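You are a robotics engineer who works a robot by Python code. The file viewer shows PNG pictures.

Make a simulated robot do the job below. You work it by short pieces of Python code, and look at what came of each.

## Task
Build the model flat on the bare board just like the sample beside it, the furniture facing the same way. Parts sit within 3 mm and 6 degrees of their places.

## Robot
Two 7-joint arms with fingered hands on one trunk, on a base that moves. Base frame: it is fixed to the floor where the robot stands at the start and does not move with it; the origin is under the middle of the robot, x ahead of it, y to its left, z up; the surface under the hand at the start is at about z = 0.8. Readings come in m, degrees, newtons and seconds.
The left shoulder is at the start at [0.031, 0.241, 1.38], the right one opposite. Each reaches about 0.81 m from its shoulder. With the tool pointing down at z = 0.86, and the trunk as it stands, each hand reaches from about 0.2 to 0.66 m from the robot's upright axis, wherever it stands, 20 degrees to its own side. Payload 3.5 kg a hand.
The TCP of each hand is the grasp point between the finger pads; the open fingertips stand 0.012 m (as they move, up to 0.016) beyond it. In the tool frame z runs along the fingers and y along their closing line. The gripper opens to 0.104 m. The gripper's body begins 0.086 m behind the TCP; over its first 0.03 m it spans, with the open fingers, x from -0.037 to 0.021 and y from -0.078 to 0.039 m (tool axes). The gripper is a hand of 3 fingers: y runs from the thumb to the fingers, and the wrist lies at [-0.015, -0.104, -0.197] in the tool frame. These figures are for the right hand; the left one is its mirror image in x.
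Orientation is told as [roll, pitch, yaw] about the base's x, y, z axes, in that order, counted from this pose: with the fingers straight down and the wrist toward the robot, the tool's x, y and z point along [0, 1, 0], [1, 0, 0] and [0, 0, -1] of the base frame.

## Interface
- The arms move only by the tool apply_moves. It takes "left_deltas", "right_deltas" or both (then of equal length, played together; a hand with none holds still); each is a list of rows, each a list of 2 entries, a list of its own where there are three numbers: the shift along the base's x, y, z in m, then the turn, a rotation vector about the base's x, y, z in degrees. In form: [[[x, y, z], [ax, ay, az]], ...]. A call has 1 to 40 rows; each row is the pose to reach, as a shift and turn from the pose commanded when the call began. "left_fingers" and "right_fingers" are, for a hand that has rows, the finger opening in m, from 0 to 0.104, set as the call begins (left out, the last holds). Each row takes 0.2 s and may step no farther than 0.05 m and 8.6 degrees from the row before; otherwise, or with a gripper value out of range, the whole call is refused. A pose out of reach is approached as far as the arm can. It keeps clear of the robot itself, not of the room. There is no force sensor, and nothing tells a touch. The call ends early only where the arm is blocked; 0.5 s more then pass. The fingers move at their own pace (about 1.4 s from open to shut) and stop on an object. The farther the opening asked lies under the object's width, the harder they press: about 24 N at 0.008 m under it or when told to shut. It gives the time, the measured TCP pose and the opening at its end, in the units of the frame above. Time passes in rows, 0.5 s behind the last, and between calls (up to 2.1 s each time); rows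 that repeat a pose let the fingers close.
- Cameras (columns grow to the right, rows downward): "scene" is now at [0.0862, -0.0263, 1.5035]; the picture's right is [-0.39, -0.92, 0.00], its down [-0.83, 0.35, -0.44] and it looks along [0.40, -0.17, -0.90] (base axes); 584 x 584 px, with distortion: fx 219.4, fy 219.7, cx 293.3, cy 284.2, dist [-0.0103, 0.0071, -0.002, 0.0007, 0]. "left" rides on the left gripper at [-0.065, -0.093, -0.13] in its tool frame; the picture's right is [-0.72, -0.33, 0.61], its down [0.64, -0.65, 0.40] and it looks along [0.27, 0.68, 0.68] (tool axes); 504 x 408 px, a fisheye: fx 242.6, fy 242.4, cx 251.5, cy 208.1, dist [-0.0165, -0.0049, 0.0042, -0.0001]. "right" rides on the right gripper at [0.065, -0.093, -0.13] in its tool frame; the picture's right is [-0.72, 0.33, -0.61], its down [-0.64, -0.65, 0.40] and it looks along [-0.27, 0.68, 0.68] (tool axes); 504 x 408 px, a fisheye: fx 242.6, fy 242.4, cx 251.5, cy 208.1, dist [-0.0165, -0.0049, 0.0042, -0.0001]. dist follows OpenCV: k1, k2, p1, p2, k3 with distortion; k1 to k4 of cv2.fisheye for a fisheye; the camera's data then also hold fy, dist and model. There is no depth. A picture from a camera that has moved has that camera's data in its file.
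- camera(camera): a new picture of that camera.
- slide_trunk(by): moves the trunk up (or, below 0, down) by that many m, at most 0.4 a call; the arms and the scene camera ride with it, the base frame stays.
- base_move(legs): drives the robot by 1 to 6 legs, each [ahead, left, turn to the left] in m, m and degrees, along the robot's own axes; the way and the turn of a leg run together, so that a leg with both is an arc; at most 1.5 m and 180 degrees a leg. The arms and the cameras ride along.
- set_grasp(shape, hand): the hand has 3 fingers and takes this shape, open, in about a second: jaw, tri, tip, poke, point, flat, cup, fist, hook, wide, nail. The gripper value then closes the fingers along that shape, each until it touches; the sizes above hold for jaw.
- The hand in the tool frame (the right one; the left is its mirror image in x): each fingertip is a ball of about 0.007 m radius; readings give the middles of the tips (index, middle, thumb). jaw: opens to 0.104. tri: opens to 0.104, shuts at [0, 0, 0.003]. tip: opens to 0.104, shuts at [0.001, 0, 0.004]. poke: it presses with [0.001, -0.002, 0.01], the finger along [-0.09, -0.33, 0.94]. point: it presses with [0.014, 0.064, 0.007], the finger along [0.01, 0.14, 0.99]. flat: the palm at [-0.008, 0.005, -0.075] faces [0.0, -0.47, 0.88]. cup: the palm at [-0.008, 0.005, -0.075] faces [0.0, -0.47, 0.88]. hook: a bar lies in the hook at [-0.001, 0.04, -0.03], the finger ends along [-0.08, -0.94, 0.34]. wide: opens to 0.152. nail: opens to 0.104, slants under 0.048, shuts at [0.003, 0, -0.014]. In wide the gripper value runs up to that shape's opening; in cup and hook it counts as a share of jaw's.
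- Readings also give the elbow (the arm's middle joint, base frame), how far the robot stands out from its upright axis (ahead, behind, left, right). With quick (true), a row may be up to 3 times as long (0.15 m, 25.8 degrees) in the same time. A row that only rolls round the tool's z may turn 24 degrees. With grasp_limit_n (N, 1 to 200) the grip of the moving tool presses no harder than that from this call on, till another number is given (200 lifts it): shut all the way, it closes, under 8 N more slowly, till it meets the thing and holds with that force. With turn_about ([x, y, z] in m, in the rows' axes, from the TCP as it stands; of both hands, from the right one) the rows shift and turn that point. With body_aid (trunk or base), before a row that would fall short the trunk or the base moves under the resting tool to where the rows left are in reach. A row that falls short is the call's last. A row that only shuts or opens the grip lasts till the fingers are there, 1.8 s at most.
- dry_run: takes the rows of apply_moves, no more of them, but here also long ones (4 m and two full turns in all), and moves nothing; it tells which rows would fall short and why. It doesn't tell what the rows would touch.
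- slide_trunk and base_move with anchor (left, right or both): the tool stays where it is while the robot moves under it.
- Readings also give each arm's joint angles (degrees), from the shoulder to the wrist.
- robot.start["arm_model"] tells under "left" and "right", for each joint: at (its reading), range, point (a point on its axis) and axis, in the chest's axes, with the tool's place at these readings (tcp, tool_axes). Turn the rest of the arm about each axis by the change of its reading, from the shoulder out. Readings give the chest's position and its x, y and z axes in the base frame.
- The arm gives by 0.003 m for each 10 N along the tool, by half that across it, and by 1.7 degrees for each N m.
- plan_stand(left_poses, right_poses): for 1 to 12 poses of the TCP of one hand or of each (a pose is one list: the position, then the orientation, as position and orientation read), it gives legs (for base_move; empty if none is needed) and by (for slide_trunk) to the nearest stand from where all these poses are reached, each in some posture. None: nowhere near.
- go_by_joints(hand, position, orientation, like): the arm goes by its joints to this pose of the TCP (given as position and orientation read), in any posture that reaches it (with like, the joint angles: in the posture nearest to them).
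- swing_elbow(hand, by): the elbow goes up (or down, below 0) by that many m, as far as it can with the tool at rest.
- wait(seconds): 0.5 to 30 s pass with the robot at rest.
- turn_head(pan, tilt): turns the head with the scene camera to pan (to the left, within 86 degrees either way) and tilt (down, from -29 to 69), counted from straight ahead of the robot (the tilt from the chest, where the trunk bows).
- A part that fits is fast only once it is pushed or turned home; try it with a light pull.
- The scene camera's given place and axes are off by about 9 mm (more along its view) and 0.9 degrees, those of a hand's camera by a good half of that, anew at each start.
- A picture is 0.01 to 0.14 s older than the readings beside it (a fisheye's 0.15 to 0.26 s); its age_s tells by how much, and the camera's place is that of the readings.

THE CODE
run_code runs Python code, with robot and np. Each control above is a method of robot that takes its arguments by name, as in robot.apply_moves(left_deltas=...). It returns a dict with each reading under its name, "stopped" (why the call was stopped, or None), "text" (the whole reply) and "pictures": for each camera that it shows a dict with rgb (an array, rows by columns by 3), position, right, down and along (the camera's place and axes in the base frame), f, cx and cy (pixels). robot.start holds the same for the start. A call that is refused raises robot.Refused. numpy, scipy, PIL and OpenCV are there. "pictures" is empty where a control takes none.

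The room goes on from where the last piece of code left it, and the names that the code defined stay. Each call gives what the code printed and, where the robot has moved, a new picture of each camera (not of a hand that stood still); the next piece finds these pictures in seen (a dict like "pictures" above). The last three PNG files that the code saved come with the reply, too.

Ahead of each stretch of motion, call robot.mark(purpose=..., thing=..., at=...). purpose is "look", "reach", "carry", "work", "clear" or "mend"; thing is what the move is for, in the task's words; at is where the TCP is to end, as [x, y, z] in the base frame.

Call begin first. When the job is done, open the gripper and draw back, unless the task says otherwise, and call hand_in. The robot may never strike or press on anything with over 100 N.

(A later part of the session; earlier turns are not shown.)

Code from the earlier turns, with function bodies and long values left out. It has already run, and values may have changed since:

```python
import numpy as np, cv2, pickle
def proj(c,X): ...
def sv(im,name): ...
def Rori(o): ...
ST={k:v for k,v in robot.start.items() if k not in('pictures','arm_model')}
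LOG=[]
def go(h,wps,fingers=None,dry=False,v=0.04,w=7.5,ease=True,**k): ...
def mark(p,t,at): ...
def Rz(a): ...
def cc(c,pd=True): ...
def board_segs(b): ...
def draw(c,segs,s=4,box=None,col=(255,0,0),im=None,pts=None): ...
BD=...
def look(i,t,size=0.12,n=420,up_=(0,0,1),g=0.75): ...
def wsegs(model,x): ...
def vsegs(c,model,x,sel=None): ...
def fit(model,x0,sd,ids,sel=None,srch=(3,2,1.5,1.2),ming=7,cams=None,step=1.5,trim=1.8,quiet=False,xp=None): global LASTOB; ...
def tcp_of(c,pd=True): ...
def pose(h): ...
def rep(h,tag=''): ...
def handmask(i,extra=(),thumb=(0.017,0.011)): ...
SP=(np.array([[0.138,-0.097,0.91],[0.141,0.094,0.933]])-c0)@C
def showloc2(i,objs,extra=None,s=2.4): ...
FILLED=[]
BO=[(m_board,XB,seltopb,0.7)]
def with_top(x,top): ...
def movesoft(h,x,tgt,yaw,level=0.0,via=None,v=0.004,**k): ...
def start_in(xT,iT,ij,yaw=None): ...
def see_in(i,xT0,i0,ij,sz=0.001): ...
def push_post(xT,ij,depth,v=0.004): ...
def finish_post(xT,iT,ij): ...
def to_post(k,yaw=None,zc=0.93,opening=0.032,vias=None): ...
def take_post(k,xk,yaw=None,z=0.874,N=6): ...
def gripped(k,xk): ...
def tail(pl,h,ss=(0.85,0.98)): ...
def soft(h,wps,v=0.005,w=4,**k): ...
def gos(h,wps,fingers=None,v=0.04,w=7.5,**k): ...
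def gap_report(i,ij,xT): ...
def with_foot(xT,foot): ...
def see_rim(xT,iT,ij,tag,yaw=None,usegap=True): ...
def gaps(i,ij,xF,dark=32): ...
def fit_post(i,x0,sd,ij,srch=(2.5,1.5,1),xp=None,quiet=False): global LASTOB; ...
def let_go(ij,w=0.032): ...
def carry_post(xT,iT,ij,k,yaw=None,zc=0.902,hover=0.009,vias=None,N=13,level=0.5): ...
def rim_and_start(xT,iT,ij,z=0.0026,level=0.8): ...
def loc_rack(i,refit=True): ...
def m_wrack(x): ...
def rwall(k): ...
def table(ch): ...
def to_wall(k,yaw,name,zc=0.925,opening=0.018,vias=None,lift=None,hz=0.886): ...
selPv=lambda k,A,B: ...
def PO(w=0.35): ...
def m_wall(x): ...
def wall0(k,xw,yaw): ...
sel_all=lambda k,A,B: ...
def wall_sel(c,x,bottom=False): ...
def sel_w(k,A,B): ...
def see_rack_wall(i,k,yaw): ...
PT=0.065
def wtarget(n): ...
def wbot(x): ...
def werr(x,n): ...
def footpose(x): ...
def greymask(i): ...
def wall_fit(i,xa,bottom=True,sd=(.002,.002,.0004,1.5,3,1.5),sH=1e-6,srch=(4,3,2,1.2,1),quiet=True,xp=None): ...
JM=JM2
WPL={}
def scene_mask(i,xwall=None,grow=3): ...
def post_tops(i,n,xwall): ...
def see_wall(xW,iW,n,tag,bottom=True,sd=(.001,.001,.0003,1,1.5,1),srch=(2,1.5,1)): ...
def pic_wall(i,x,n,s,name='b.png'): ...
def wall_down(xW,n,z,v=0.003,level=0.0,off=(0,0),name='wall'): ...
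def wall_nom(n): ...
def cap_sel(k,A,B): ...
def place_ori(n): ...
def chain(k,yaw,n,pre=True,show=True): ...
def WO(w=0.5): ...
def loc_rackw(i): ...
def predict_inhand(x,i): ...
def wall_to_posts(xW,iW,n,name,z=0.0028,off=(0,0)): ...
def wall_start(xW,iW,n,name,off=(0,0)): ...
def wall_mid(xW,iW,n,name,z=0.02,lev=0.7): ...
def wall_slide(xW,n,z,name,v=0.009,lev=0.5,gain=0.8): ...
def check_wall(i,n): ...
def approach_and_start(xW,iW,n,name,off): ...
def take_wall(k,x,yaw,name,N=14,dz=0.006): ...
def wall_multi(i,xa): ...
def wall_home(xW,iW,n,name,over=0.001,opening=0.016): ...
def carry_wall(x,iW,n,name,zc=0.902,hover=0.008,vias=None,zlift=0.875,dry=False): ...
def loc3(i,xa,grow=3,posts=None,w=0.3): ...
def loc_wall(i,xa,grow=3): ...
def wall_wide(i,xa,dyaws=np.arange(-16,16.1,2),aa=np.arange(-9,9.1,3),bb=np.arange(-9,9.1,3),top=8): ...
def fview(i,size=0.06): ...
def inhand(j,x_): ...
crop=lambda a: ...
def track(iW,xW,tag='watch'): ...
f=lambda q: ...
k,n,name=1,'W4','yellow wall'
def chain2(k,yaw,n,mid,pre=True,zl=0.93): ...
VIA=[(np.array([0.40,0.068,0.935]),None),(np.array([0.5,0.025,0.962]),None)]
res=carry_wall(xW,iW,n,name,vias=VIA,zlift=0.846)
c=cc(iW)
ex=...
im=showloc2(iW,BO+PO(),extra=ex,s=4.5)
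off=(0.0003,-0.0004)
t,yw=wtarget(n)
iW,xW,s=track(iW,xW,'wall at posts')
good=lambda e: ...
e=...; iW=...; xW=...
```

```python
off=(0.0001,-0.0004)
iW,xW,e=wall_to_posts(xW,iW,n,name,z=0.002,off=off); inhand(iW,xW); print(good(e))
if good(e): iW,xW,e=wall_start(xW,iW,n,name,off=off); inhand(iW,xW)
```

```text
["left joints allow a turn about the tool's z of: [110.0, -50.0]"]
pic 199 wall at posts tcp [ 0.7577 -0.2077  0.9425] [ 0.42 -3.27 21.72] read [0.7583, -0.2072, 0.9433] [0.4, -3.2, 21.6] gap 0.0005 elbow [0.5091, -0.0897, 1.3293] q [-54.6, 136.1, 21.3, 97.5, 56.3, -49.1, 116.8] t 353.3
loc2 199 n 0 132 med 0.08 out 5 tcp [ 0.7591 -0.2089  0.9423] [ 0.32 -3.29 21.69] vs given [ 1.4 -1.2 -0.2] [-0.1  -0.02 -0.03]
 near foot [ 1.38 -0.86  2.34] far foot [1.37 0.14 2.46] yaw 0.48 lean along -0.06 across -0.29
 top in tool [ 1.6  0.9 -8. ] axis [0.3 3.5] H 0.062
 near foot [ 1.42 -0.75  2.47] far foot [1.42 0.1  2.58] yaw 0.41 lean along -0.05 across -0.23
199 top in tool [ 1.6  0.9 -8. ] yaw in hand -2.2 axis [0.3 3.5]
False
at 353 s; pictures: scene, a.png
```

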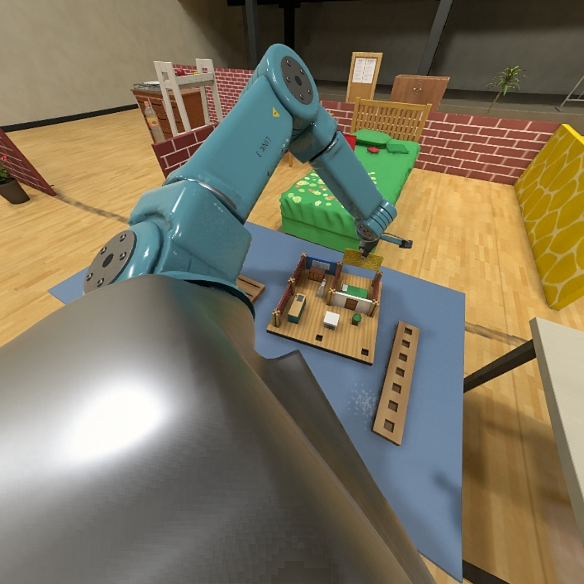

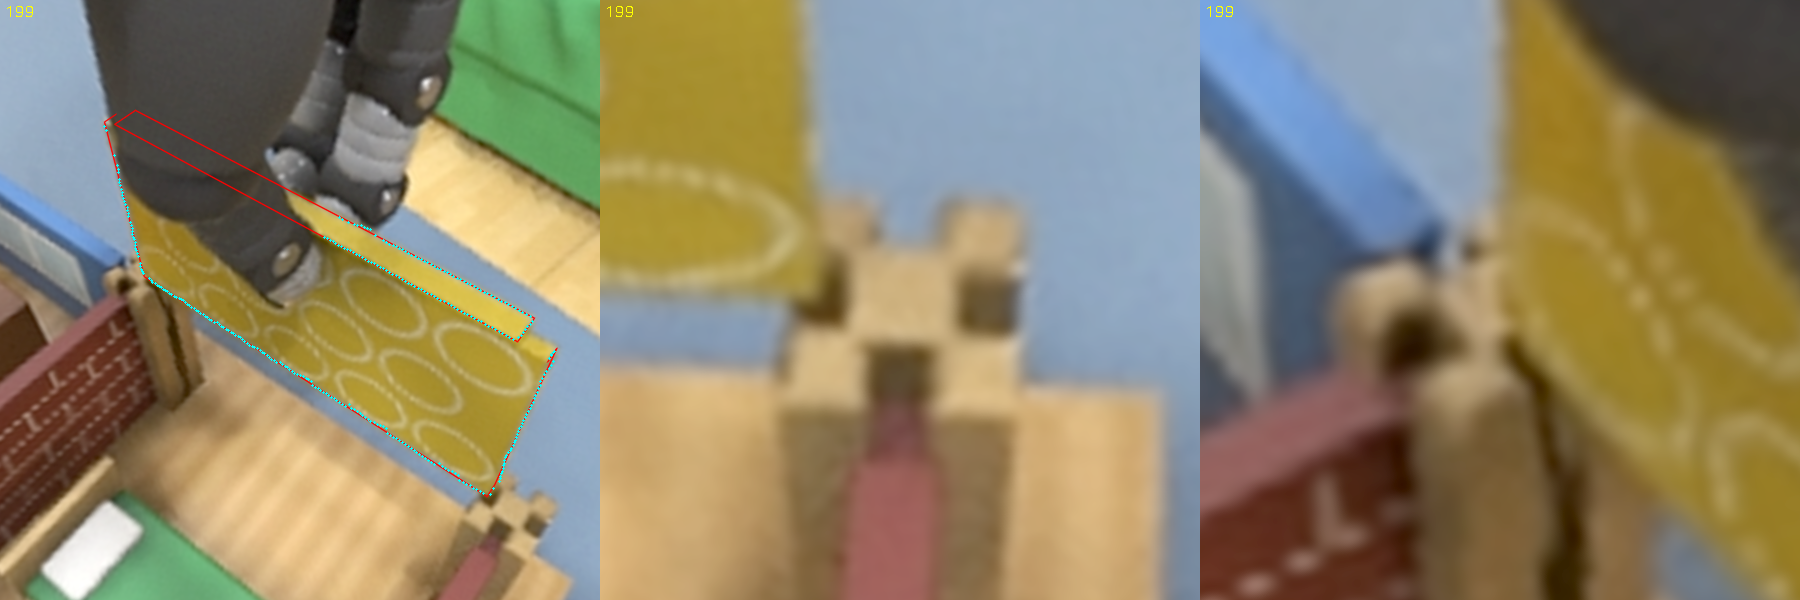

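```python
iW,xW,e=wall_to_posts(xW,iW,n,name,z=0.0018,off=off); inhand(iW,xW); print(good(e))
if good(e): iW,xW,e=wall_start(xW,iW,n,name,off=off); inhand(iW,xW)
```

```text
["left joints allow a turn about the tool's z of: [110.0, -50.0]"]
pic 200 wall at posts tcp [ 0.7582 -0.2094  0.9417] [ 0.53 -3.33 21.13] read [0.7596, -0.209, 0.9428] [0.3, -3.2, 21.1] gap 0.0006 elbow [0.5099, -0.0936, 1.3264] q [-54.8, 136.3, 21.4, 97.3, 56.0, -48.8, 116.7] t 354.0
loc2 200 n 0 143 med 0.08 out 3 tcp [ 0.7595 -0.2103  0.9412] [ 0.36 -3.34 21.18] vs given [ 1.3 -0.9 -0.5] [-0.18 -0.01  0.04]
 near foot [ 0.02 -0.17  1.37] far foot [ 0.02 -0.4   1.57] yaw -0.11 lean along -0.09 across -0.18
 top in tool [ 1.6  0.8 -7.9] axis [0.3 3.4] H 0.062
 near foot [ 0.06 -0.47  1.34] far foot [ 0.06 -0.17  1.51] yaw 0.14 lean along -0.08 across -0.08
200 top in tool [ 1.6  0.8 -7.9] yaw in hand -1.9 axis [0.3 3.4]
True
["left joints allow a turn about the tool's z of: [110.0, -40.0]"]
pic 201 wall started tcp [ 0.7584 -0.2097  0.9337] [ 0.49 -3.52 20.86] read [0.7586, -0.2093, 0.9336] [0.5, -3.6, 21.0] gap 0.0006 elbow [0.512, -0.0914, 1.3212] q [-56.3, 136.4, 21.7, 97.0, 54.4, -48.6, 118.1] t 355.1
loc2 201 n 0 150 med 0.10 out 2 tcp [ 0.7594 -0.2107  0.9331] [ 0.36 -3.52 20.9 ] vs given [ 0.9 -1.  -0.6] [-0.13  0.01  0.04]
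 near foot [-0.26 -0.11 -6.83] far foot [-0.26 -0.39 -6.65] yaw -0.13 lean along -0.09 across 0.09
 top in tool [ 1.7  0.7 -8. ] axis [0.5 3.1] H 0.062
 near foot [-0.44 -0.37 -6.56] far foot [-0.44 -0.5  -6.78] yaw -0.07 lean along 0.10 across 0.40
201 top in tool [ 1.7  0.7 -8. ] yaw in hand -1.9 axis [0.5 3.1]
at 355 s; pictures: scene, left, a.png, b.png
```

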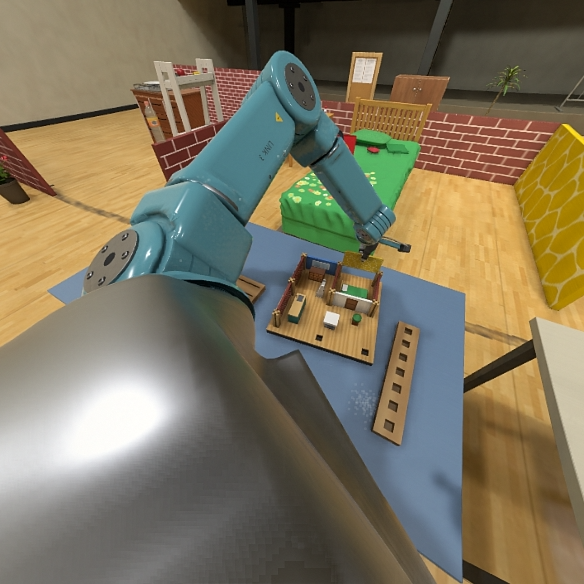

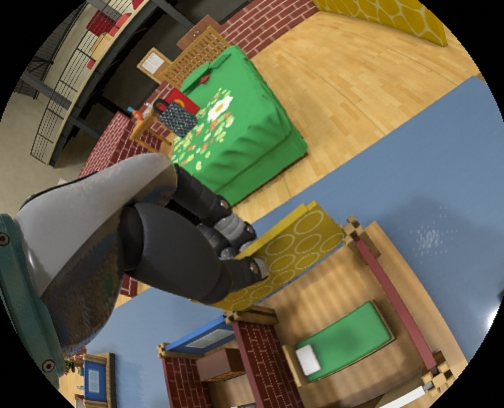

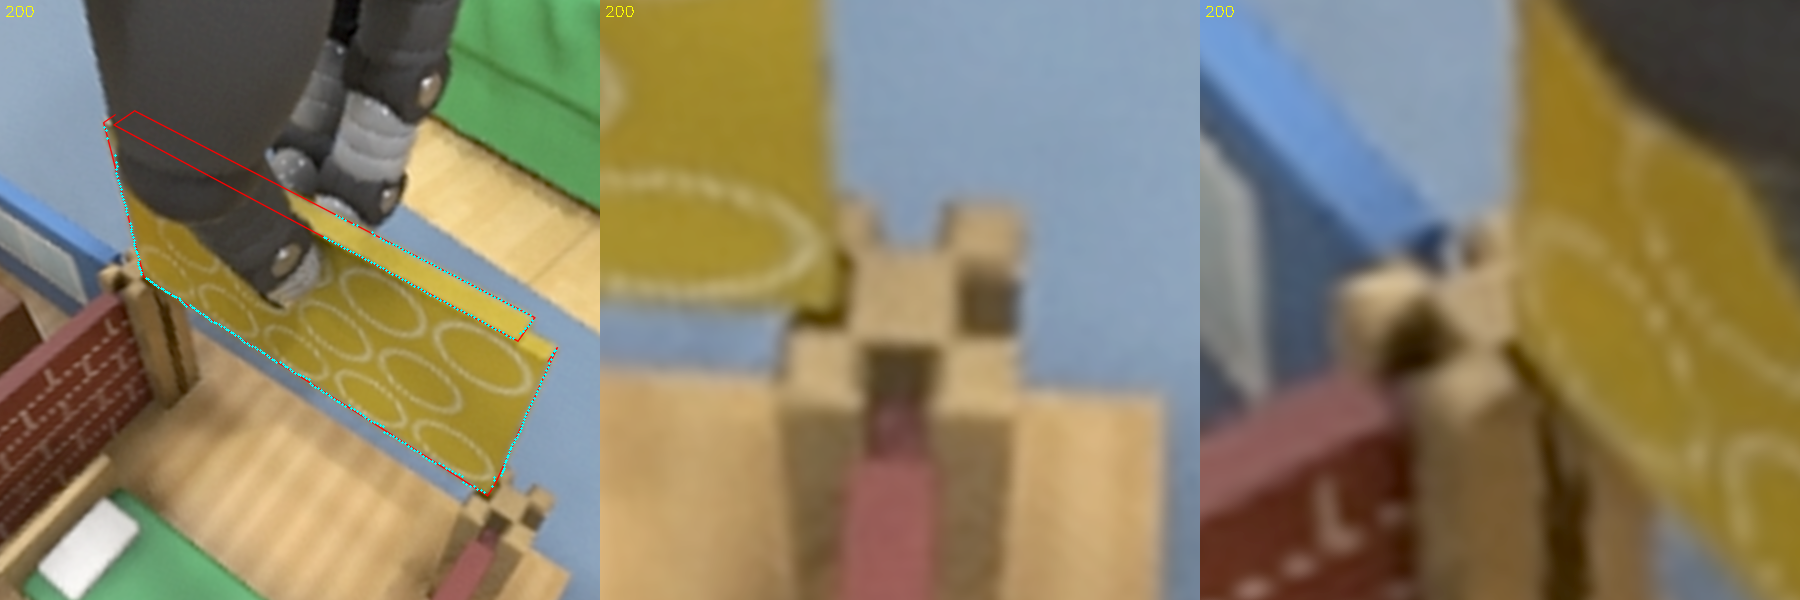

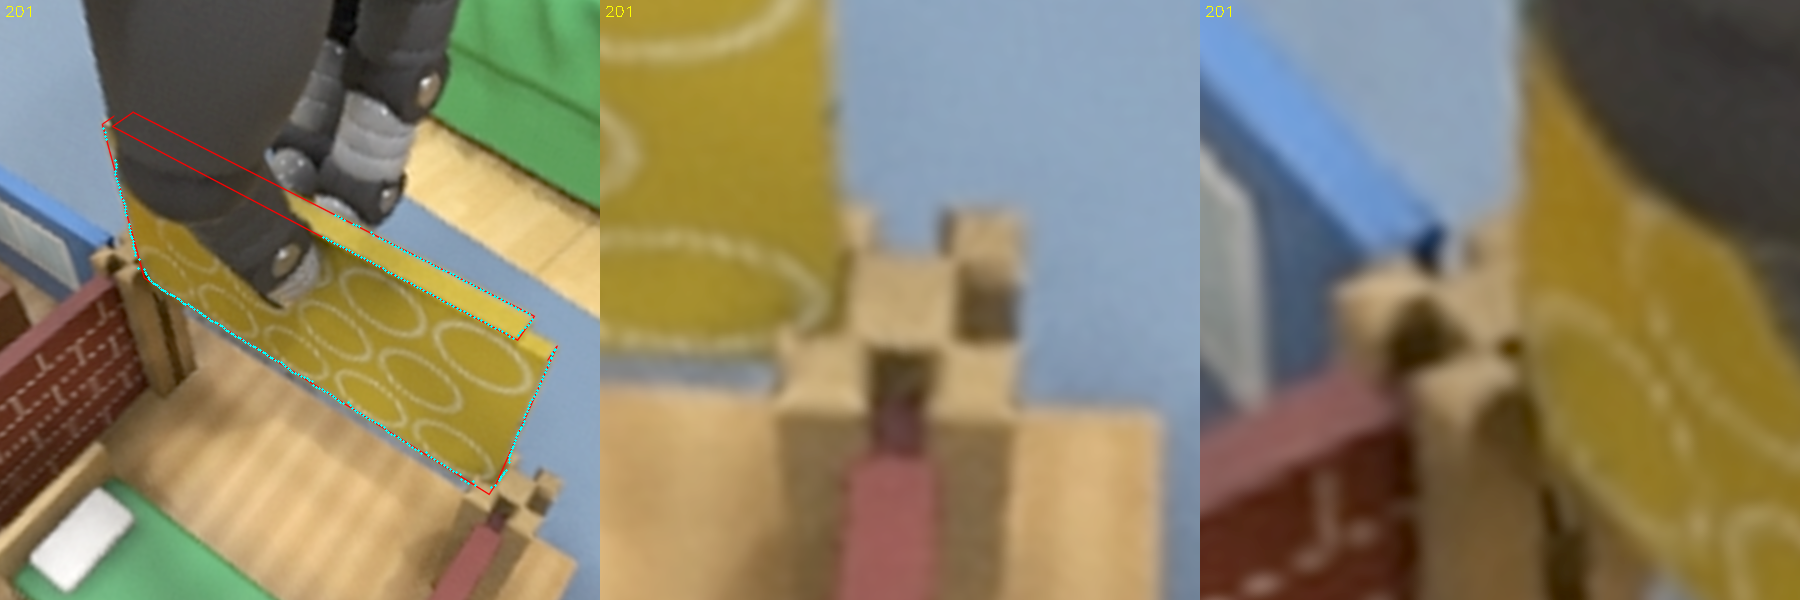

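```python
p_,R_=pose('left'); print(go('left',[(p_-[0,0,0.062],None)],dry=True,v=0.01)['text'][:200])
X201=xW.copy()
iW,xW=wall_mid(xW,iW,n,name,z=0.018,lev=0.8); inhand(iW,xW)
```

```text
DRY: every row is in reach
every row is in reach
left fingertips at the last pose, as now bent (base frame): [[0.766, -0.213, 0.868], [0.761, -0.197, 0.869], [0.752, -0.213, 0.869]]
 slide [  0.3   0.1 -40.3]
["left joints allow a turn about the tool's z of: [90.0, -20.0]"]
pic 202 wall half way tcp [ 0.7588 -0.2091  0.8933] [ 0.48 -3.57 20.91] read [0.7589, -0.2081, 0.8948] [0.5, -3.6, 21.0] gap 0.0007 elbow [0.5216, -0.1001, 1.2964] q [-63.8, 137.6, 23.3, 93.3, 49.9, -47.0, 122.8] t 356.9
loc2 202 n 0 105 med 0.08 out 14 tcp [ 0.7592 -0.2108  0.8934] [ 0.32 -3.54 20.95] vs given [ 0.3 -1.8  0.1] [-0.16  0.03  0.04]
 near foot [ -0.54  -0.23 -46.21] far foot [ -0.54  -0.26 -46.5 ] yaw -0.02 lean along 0.14 across 0.43
 near foot [ -0.48   0.34 -46.29] far foot [ -0.49  -0.17 -46.62] yaw -0.24 lean along 0.16 across -0.06
202 top in tool [ 1.7  0.9 -7.9] yaw in hand -2.1 axis [0.5 3.6]
at 357 s; pictures: scene, left, a.png
```

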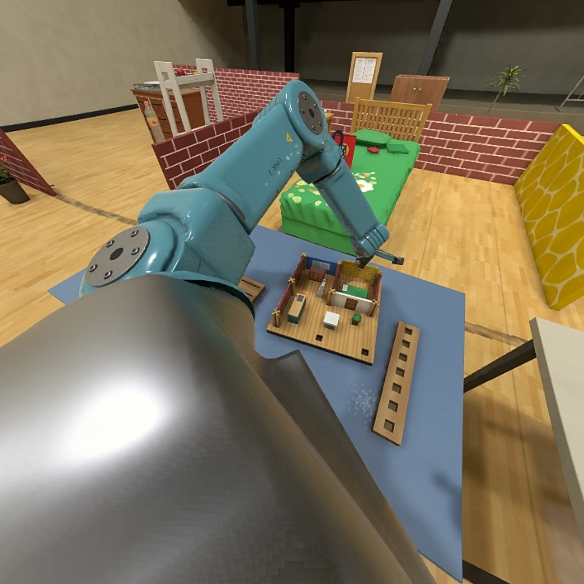

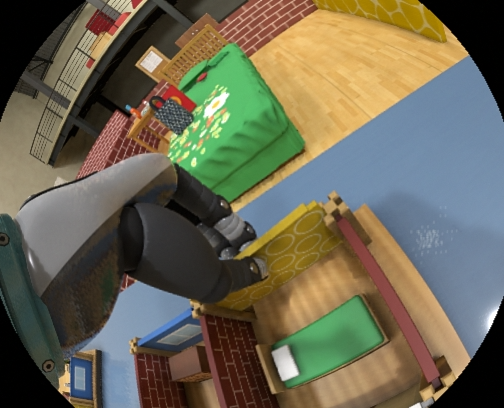

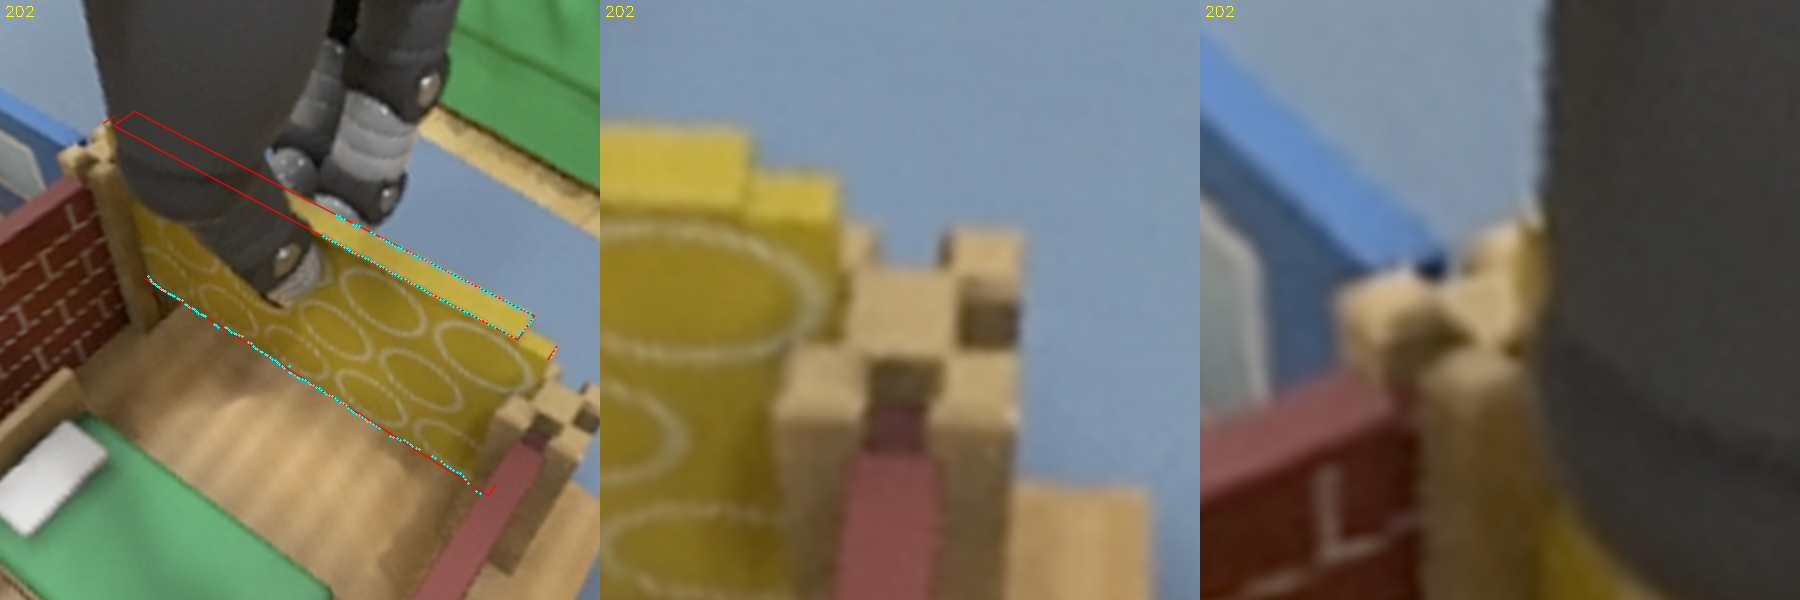

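```python
ok=wall_home(xW,iW,n,name,over=0.0012,opening=0.018); print(ok)
```

```text
slide [  0.2  -0.  -19.7]
["left joints allow a turn about the tool's z of: [70.0, -10.0]"]
pic 203 wall home tcp [ 0.7594 -0.21    0.8742] [ 0.41 -3.67 20.96] read [0.7616, -0.2113, 0.8755] [0.6, -3.6, 21.0] gap 0.0009 elbow [0.5249, -0.1179, 1.2899] q [-67.4, 140.3, 21.9, 90.5, 48.2, -44.7, 127.1] t 358.2
loc2 203 n 0 101 med 0.07 out 37 tcp [ 0.7594 -0.2115  0.8745] [ 0.28 -3.65 20.95] vs given [ 0.  -1.5  0.4] [-0.12  0.02 -0.01]
 top above board (carried) 61.7
 top above board (fit) 61.5 218
["left joints allow a turn about the tool's z of: [70.0, -10.0]"]
pic 204 wall free tcp [ 0.7589 -0.2102  0.8728] [ 0.45 -3.54 20.92] read [0.7593, -0.2115, 0.8734] [0.5, -3.5, 21.0] gap 0.0184 elbow [0.5235, -0.1168, 1.287] q [-67.6, 140.3, 22.0, 90.5, 48.2, -44.7, 127.2] t 359.6
loc2 204 n 0 206 med 0.24 out 59 tcp [ 0.7598 -0.2112  0.8713] [ 0.07 -3.63 20.97] vs given [ 0.9 -1.  -1.5] [-0.38 -0.09  0.05]
 wall top off (along, across, up) [-0.59 -0.53 -1.04]
True
at 360 s; pictures: scene, left, a.png
```

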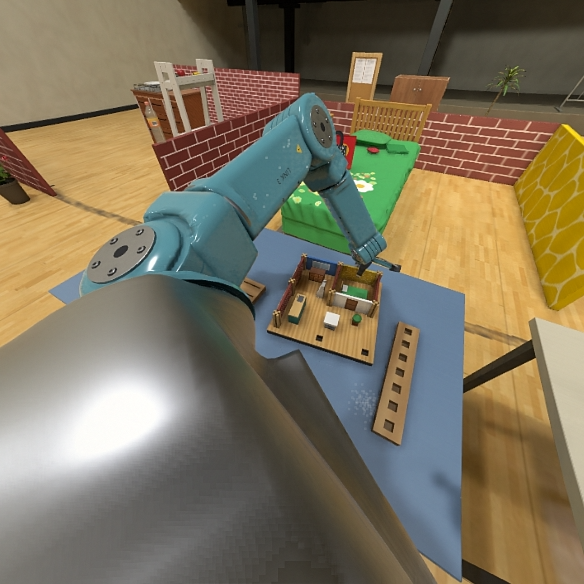

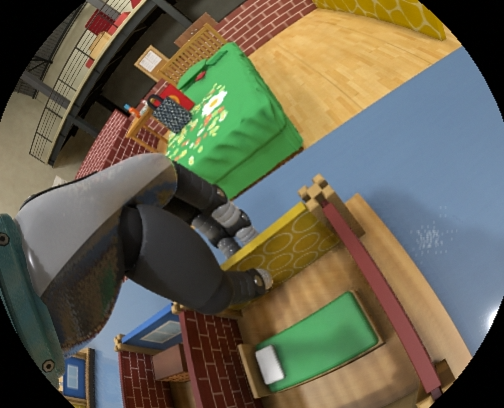

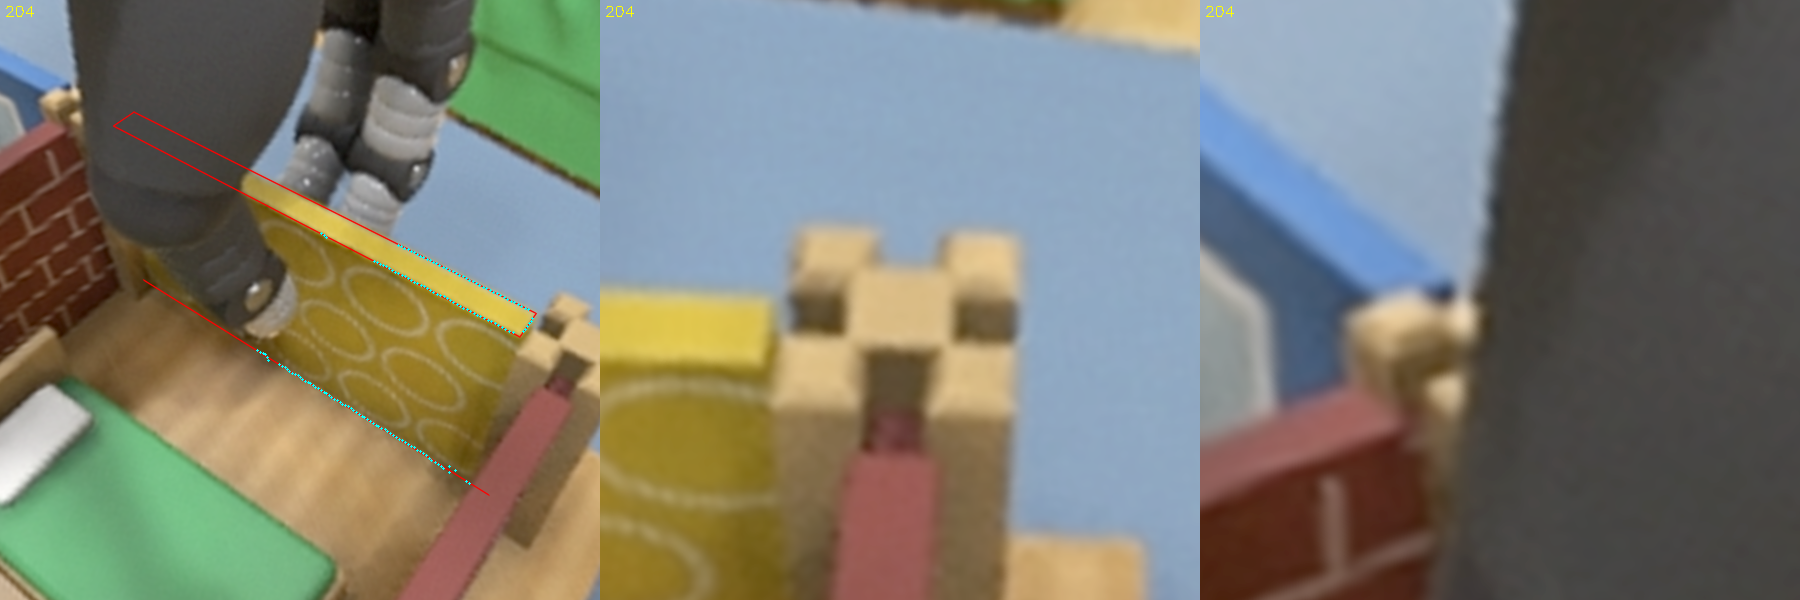

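```python
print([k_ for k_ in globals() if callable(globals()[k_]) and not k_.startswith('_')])
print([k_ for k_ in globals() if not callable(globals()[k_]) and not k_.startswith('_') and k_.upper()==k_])
print(ST['robot x, y, heading'],ST['chest position'],ST['head pan, tilt'])
```

```text
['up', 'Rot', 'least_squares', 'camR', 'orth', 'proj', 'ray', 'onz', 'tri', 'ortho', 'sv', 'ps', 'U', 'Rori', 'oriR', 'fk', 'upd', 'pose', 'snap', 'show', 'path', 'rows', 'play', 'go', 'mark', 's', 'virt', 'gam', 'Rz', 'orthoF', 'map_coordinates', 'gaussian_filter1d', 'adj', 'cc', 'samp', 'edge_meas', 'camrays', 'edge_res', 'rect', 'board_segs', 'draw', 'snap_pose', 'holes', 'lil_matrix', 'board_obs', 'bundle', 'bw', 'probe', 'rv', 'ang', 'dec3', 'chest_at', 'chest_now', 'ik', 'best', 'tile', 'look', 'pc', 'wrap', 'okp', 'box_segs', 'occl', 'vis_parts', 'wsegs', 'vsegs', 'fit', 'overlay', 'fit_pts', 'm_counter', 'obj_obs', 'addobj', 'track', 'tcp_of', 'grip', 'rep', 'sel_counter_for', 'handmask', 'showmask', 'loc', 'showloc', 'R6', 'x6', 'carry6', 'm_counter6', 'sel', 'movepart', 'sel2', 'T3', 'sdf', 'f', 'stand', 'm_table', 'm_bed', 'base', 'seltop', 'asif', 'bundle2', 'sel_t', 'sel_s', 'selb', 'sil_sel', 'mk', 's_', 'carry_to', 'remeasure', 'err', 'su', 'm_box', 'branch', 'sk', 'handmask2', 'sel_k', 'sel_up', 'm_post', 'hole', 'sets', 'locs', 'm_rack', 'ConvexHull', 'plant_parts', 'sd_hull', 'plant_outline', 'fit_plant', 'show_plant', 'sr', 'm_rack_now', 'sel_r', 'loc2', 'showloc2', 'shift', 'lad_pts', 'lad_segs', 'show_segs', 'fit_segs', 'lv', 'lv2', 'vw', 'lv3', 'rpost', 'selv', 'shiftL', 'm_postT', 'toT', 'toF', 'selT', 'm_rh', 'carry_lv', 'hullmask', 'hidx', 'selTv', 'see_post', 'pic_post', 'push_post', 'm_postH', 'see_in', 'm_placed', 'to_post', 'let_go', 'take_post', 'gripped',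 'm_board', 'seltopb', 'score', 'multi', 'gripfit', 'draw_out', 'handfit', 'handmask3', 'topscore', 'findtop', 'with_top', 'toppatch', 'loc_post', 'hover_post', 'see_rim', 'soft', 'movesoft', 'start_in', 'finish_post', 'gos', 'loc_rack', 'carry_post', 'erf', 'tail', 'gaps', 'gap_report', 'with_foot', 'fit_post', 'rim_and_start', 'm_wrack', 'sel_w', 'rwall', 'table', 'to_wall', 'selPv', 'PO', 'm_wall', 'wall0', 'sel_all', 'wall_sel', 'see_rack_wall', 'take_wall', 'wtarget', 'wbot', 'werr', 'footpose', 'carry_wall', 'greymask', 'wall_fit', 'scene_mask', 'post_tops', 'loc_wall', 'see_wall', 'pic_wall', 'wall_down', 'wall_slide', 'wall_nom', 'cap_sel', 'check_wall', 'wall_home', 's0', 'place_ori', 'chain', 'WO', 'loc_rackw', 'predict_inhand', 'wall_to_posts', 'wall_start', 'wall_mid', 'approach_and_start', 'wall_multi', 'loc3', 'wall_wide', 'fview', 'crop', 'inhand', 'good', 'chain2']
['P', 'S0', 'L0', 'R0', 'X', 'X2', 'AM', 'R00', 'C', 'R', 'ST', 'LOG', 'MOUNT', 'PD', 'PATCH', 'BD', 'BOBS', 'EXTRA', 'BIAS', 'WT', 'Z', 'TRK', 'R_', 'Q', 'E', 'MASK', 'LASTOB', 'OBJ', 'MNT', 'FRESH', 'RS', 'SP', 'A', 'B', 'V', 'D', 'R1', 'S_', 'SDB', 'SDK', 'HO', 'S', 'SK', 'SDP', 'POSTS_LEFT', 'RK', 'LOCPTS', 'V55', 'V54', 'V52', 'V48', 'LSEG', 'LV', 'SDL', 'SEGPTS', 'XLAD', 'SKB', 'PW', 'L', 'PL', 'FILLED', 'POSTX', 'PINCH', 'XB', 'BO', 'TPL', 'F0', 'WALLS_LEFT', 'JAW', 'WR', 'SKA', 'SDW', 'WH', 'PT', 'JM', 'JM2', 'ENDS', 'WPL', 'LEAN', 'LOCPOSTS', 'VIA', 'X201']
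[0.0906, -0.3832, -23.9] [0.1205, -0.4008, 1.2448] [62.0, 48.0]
at 360 s; pictures: none, as the robot has not moved
```

```python
c0=cc(204); p0,R0_=tcp_of(204)
def cam_at(p,R):
    D=R@R0_.T; c=dict(c0); c['position']=p+D@(np.array(c0['position'])-p0)
    for k_ in ('right','down','along'): c[k_]=D@np.array(c0[k_])
    return c
gx=np.linspace(-0.15,0.15,7); PTS=np.array([[a,b,z] for a in gx for b in gx for z in (0,0.065)])@Rz(BD[3]).T+BD[:3]
hm=handmask(204,thumb=(0.015,0.009)).copy()|JM
def vis(p,R):
    c=cam_at(p,R); uv=proj(c,PTS); u=np.round(uv).astype(int); ok=(u[:,0]>3)&(u[:,0]<500)&(u[:,1]>3)&(u[:,1]<404)&(np.hypot(uv[:,0]-251.5,uv[:,1]-208)<255)
    ok[ok]&=~hm[u[ok,1],u[ok,0]]; return ok.mean(),np.linalg.norm(c['position']-BD[:3]),c['position']
res=[]
for x_ in np.arange(0.44,0.72,0.04):
    for y_ in np.arange(-0.22,0.06,0.04):
        for z_ in (0.96,1.0,1.04):
            for yw_ in (20,0,-20,-40):
                v,d,cp=vis(np.array([x_,y_,z_]),Rori([0,0,yw_])); res.append((round(v,2),round(d,3),round(x_,2),round(y_,2),z_,yw_,cp.round(2).tolist()))
res.sort(key=lambda r:(-r[0],r[1]))
for r_ in res[:25]: print(r_)
```

```text
Traceback (most recent call last):
  File "code222", line 16, in <module>
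    v,d,cp=vis(np.array([x_,y_,z_]),Rori([0,0,yw_])); res.append((round(v,2),round(d,3),round(x_,2),round(y_,2),z_,yw_,cp.round(2).tolist()))
           ~~~^^^^^^^^^^^^^^^^^^^^^^^^^^^^^^^^^^^^^^
  File "code222", line 10, in vis
    ok[ok]&=~hm[u[ok,1],u[ok,0]]; return ok.mean(),np.linalg.norm(c['position']-BD[:3]),c['position']
    ^^^^^^^^^^^^^^^^^^^^^^^^^^^^
numpy._core._exceptions._UFuncOutputCastingError: Cannot cast ufunc 'bitwise_and' output from dtype('uint8') to dtype('bool') with casting rule 'same_kind'
at 360 s; pictures: none, as the robot has not moved
```

```python
hm=hm>0
res=[]
for x_ in np.arange(0.44,0.72,0.04):
    for y_ in np.arange(-0.22,0.06,0.04):
        for z_ in (0.96,1.0,1.04):
            for yw_ in (20,0,-20,-40):
                v,d,cp=vis(np.array([x_,y_,z_]),Rori([0,0,yw_])); res.append((float(round(v,2)),float(round(d,3)),float(round(x_,2)),float(round(y_,2)),z_,yw_,cp.round(2).tolist()))
res.sort(key=lambda r:(-r[0],r[1]))
for r_ in res[:30]: print(r_)
```

```text
(1.0, 0.377, 0.44, -0.06, 0.96, 0, [0.35, -0.13, 1.08])
(1.0, 0.406, 0.44, -0.06, 1.0, 0, [0.35, -0.13, 1.12])
(1.0, 0.414, 0.44, -0.02, 1.0, 0, [0.35, -0.09, 1.12])
(1.0, 0.414, 0.48, -0.06, 1.04, 0, [0.39, -0.13, 1.16])
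(1.0, 0.416, 0.44, -0.1, 1.04, 20, [0.38, -0.19, 1.16])
(1.0, 0.416, 0.6, 0.06, 1.0, -40, [0.49, 0.07, 1.12])
(1.0, 0.417, 0.48, 0.06, 0.96, -20, [0.38, 0.03, 1.08])
(1.0, 0.418, 0.44, -0.14, 1.04, 20, [0.38, -0.23, 1.16])
(1.0, 0.418, 0.56, 0.02, 1.04, -20, [0.46, -0.01, 1.16])
(1.0, 0.423, 0.52, 0.06, 1.0, -20, [0.42, 0.03, 1.12])
(1.0, 0.424, 0.6, 0.02, 1.04, -40, [0.49, 0.03, 1.16])
(1.0, 0.435, 0.52, 0.02, 1.04, -20, [0.42, -0.01, 1.16])
(1.0, 0.437, 0.44, -0.06, 1.04, 0, [0.35, -0.13, 1.16])
(1.0, 0.441, 0.44, 0.06, 0.96, -20, [0.34, 0.03, 1.08])
(1.0, 0.444, 0.44, -0.02, 1.04, 0, [0.35, -0.09, 1.16])
(1.0, 0.444, 0.48, 0.06, 1.0, -20, [0.38, 0.03, 1.12])
(1.0, 0.446, 0.6, 0.06, 1.04, -40, [0.49, 0.07, 1.16])
(1.0, 0.453, 0.52, 0.06, 1.04, -20, [0.42, 0.03, 1.16])
(1.0, 0.455, 0.48, 0.02, 1.04, -20, [0.38, -0.01, 1.16])
(1.0, 0.466, 0.44, 0.06, 1.0, -20, [0.34, 0.03, 1.12])
(1.0, 0.472, 0.48, 0.06, 1.04, -20, [0.38, 0.03, 1.16])
(1.0, 0.493, 0.44, 0.06, 1.04, -20, [0.34, 0.03, 1.16])
(0.99, 0.375, 0.52, 0.02, 0.96, -20, [0.42, -0.01, 1.08])
(0.99, 0.383, 0.44, -0.1, 1.0, 20, [0.38, -0.19, 1.12])
(0.99, 0.386, 0.44, -0.02, 0.96, 0, [0.35, -0.09, 1.08])
(0.99, 0.386, 0.56, 0.02, 1.0, -20, [0.46, -0.01, 1.12])
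(0.99, 0.387, 0.6, 0.06, 0.96, -40, [0.49, 0.07, 1.08])
(0.99, 0.39, 0.48, -0.02, 1.0, 0, [0.39, -0.09, 1.12])
(0.99, 0.392, 0.6, 0.02, 1.0, -40, [0.49, 0.03, 1.12])
(0.99, 0.403, 0.56, -0.02, 1.04, -20, [0.46, -0.05, 1.16])
at 360 s; pictures: none, as the robot has not moved
```

```python
p_,R_=pose('left')
tg=np.array([0.55,-0.02,1.02])
wp=[(p_*[1,1,0]+[0,0,0.906],None,0.02),(p_*[1,1,0]+[-0.02,0.02,0.945],None),(tg,[0,0,-15])]
rr=go('left',wp+[(np.array([0.45,0.06,1.05]),[0,0,-20])],dry=True,w=8.2,v=0.045); print(rr['text'][:500])
if rr['text'].startswith('every'):
    mark('clear','yellow wall',tg); gos('left',wp,w=8.2,v=0.04)
    iF=rep('left','whole model')
    sv(look(iF,BD[:3]+[0,0,0.02],0.48,1300,up_=(0.01,0,1))['rgb'],'a.png')
```

```text
DRY: left hand would fall short: row 12, 13 (row 12: joint 2 at its end (1 is at the shoulder); short by 0.028 m and 1.0 degrees; another posture of the arm reaches the last pose; with body_aid the robot looks for a place from which the rows are in reach)
left hand would fall short: row 12, 13 (row 12: joint 2 at its end (1 is at the shoulder); short by 0.028 m and 1.0 degrees; another posture of the arm reaches the last pose; with body_aid the robot looks for a place from which the rows are in reach)
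left fingertips at the last pose, as now bent (base frame): [[0.462, 0.051, 1.048], [0.467, 0.068, 1.049], [0.433, 0.068, 1.05]]
at 360 s; pictures: scene
```

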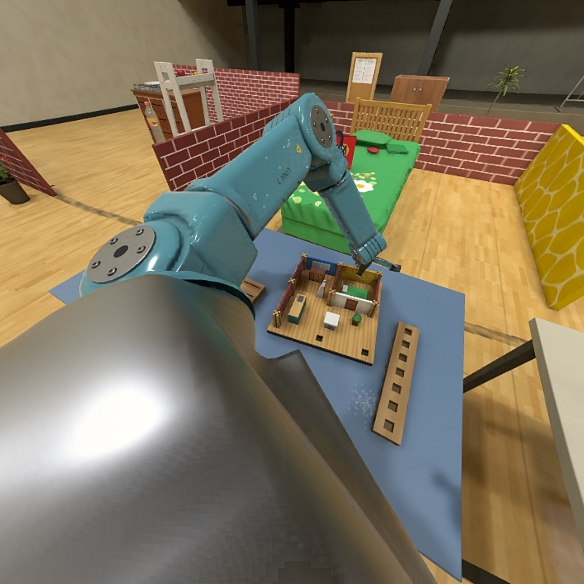

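```python
END=None
for e_ in ([0.46,0.08,1.0],[0.48,0.09,1.01],[0.50,0.08,1.02],[0.52,0.08,1.02],[0.54,0.08,1.02]):
    rr=go('left',wp+[(np.array(e_),[0,0,-25])],dry=True,w=8.2,v=0.04)
    if rr['text'].startswith('every'): END=np.array(e_); break
print(END)
if END is not None:
    mark('clear','yellow wall',tg); gos('left',wp,w=8.2,v=0.04)
    iF=rep('left','whole model')
    sv(look(iF,BD[:3]+[0,0,0.02],0.48,1300,up_=(0.01,0,1))['rgb'],'a.png')
```

```text
DRY: every row is in reach
[0.46 0.08 1.  ]
["left joints allow a turn about the tool's z of: [360.0, -190.0]"]
pic 205 whole model tcp [ 0.5484 -0.0187  1.0218] [  0.61   0.38 -14.86] read [0.5503, -0.0194, 1.0217] [0.5, 0.6, -14.9] gap 0.0186 elbow [0.2773, 0.039, 1.4374] q [24.9, 137.7, -67.9, 129.3, 19.1, 0.1, 94.2] t 362.5
at 362 s; pictures: scene, left, a.png
```

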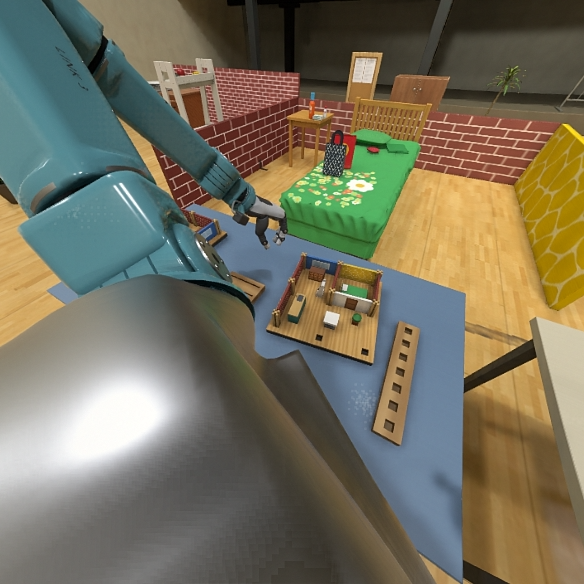

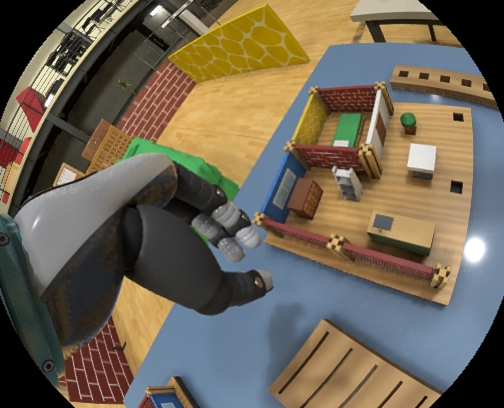

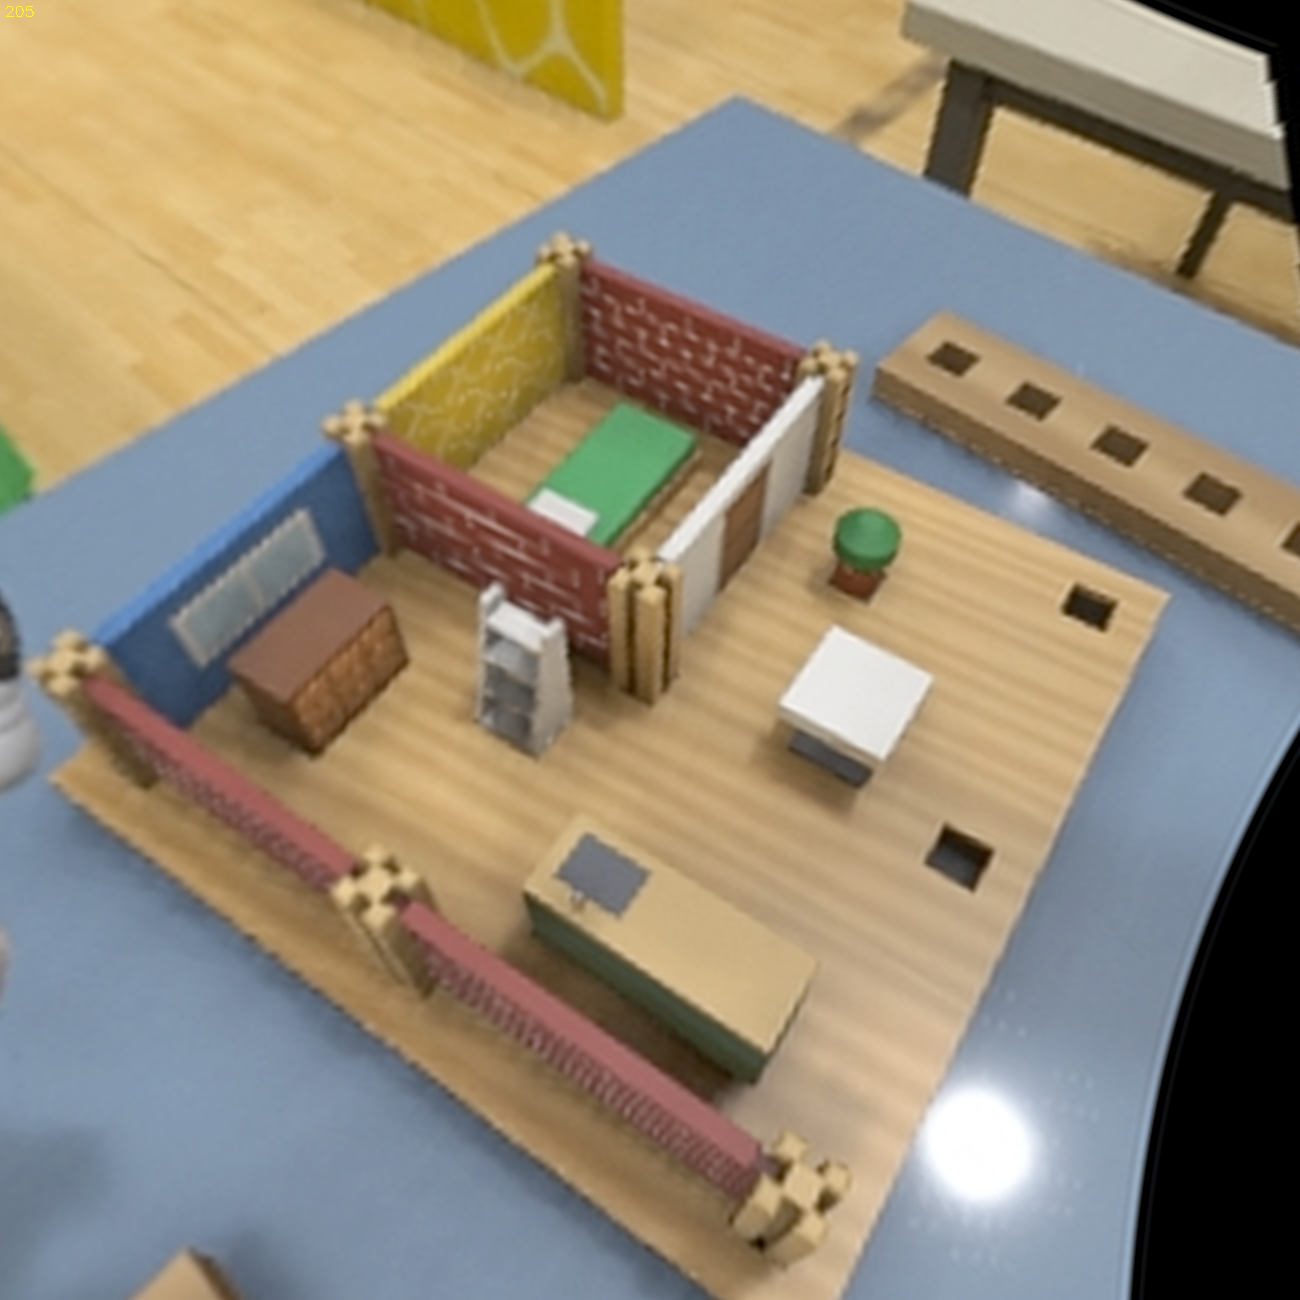

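```python
loc3(iF,None,posts=FILLED,w=0.15); handmask(iF,thumb=(0.015,0.009))
for nn in sorted(WPL):
    x0=wall_nom(nn); s0=wall_sel(cc(iF),x0,True); s=lambda k,A,B:s0(k,A,B) and abs(A[2]-B[2])<0.001 and A[2]>0.8815
    x=fit(m_wall,x0,[.0005,.0004,.003,.2,.3,.3]+[1e-6]*6,[iF],sel=s,srch=(2,1.5,1),trim=2,step=1,ming=5,quiet=True)
    print(nn,'top off (along, across, up)',(Rz(-x0[3])@(x[:3]-x0[:3])*1000).round(1),len(LASTOB[iF]))
c=cc(iF); ex=[]
for nn in WPL: ex+=[sg for sg in vsegs(c,m_wall,WPL[nn],lambda k,A,B:abs(A[2]-B[2])<0.001 and A[2]>0.8815)]
im=draw(c,ex+[sg for sg in board_segs(BD)],6,[245,70,480,312])
sv(im,'a.png')
print([(j,LOG[j]['cam'],LOG[j]['tag']) for j in range(0,60)])
print(SP if 'SP' in globals() else None)
```

```text
loc2 205 n 34 244 med 0.15 out 36 tcp [ 0.5482 -0.0199  1.0211] [  0.53   0.34 -14.95] vs given [-0.2 -1.2 -0.7] [-0.08 -0.03 -0.09]
Traceback (most recent call last):
  File "code226", line 4, in <module>
    x=fit(m_wall,x0,[.0005,.0004,.003,.2,.3,.3]+[1e-6]*6,[iF],sel=s,srch=(2,1.5,1),trim=2,step=1,ming=5,quiet=True)
ValueError: need at least one array to concatenate
at 362 s; pictures: none, as the robot has not moved
```

```python
c=cc(iF); ex=[]
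for nn in WPL:
    Sg=wsegs(m_wall,WPL[nn]); ex+=[sg for sg in Sg if sg[:,2].min()>0.8820]
im=draw(c,ex+[sg for sg in board_segs(BD)],6,[245,70,480,312])
sv(im,'a.png')
print([(j,LOG[j]['cam'],LOG[j]['tag']) for j in range(0,60)])
```

```text
[(0, 'scene', 'start'), (1, 'left', 'start'), (2, 'right', 'start'), (3, 'left', 'sample1'), (4, 'scene', 'sample1'), (5, 'right', 'low1'), (6, 'scene', 'low1'), (7, 'left', 'low1'), (8, 'right', 'counter hover'), (9, 'scene', 'counter hover'), (10, 'right', 'counter near'), (11, 'right', 'counter near rest'), (12, 'right', 'counter gripped'), (13, 'right', 'counter over patch'), (14, 'scene', 'counter over patch'), (15, 'right', 'counter at rim'), (16, 'right', 'counter in'), (17, 'right', 'counter left'), (18, 'scene', 'counter left'), (19, 'left', 'over sample ladder'), (20, 'right', 'parked'), (21, 'scene', 'turned'), (22, 'left', 'after turn'), (23, 'right', 'parked2'), (24, 'left', 'white table hover'), (25, 'right', 'parked3'), (26, 'left', 'white table around'), (27, 'left', 'white table gripped'), (28, 'left', 'white table lifted'), (29, 'left', 'passing cabinet'), (30, 'left', 'table over pocket'), (31, 'left', 'table at rim'), (32, 'left', 'table in'), (33, 'left', 'bed hover'), (34, 'scene', 'bed hover'), (35, 'left', 'bed around'), (36, 'left', 'bed gripped'), (37, 'left', 'bed over pocket'), (38, 'left', 'bed at rim'), (39, 'left', 'bed in'), (40, 'left', 'cabinet hover'), (41, 'scene', 'cabinet hover'), (42, 'left', 'cabinet hover2'), (43, 'left', 'cabinet around'), (44, 'left', 'cabinet gripped'), (45, 'left', 'cabinet over pocket'), (46, 'left', 'cabinet at rim'), (47, 'left', 'cabinet in'), (48, 'right', 'parked4'), (49, 'scene', 'x'), (50, 'left', 'cabinet left'), (51, 'left', 'new stand'), (52, 'scene', 'new stand'),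 (53, 'right', 'parked5'), (54, 'left', 'plant hover'), (55, 'left', 'plant around'), (56, 'left', 'plant gripped'), (57, 'left', 'plant over pocket'), (58, 'left', 'plant at rim'), (59, 'left', 'plant in')]
at 362 s; pictures: a.png
```

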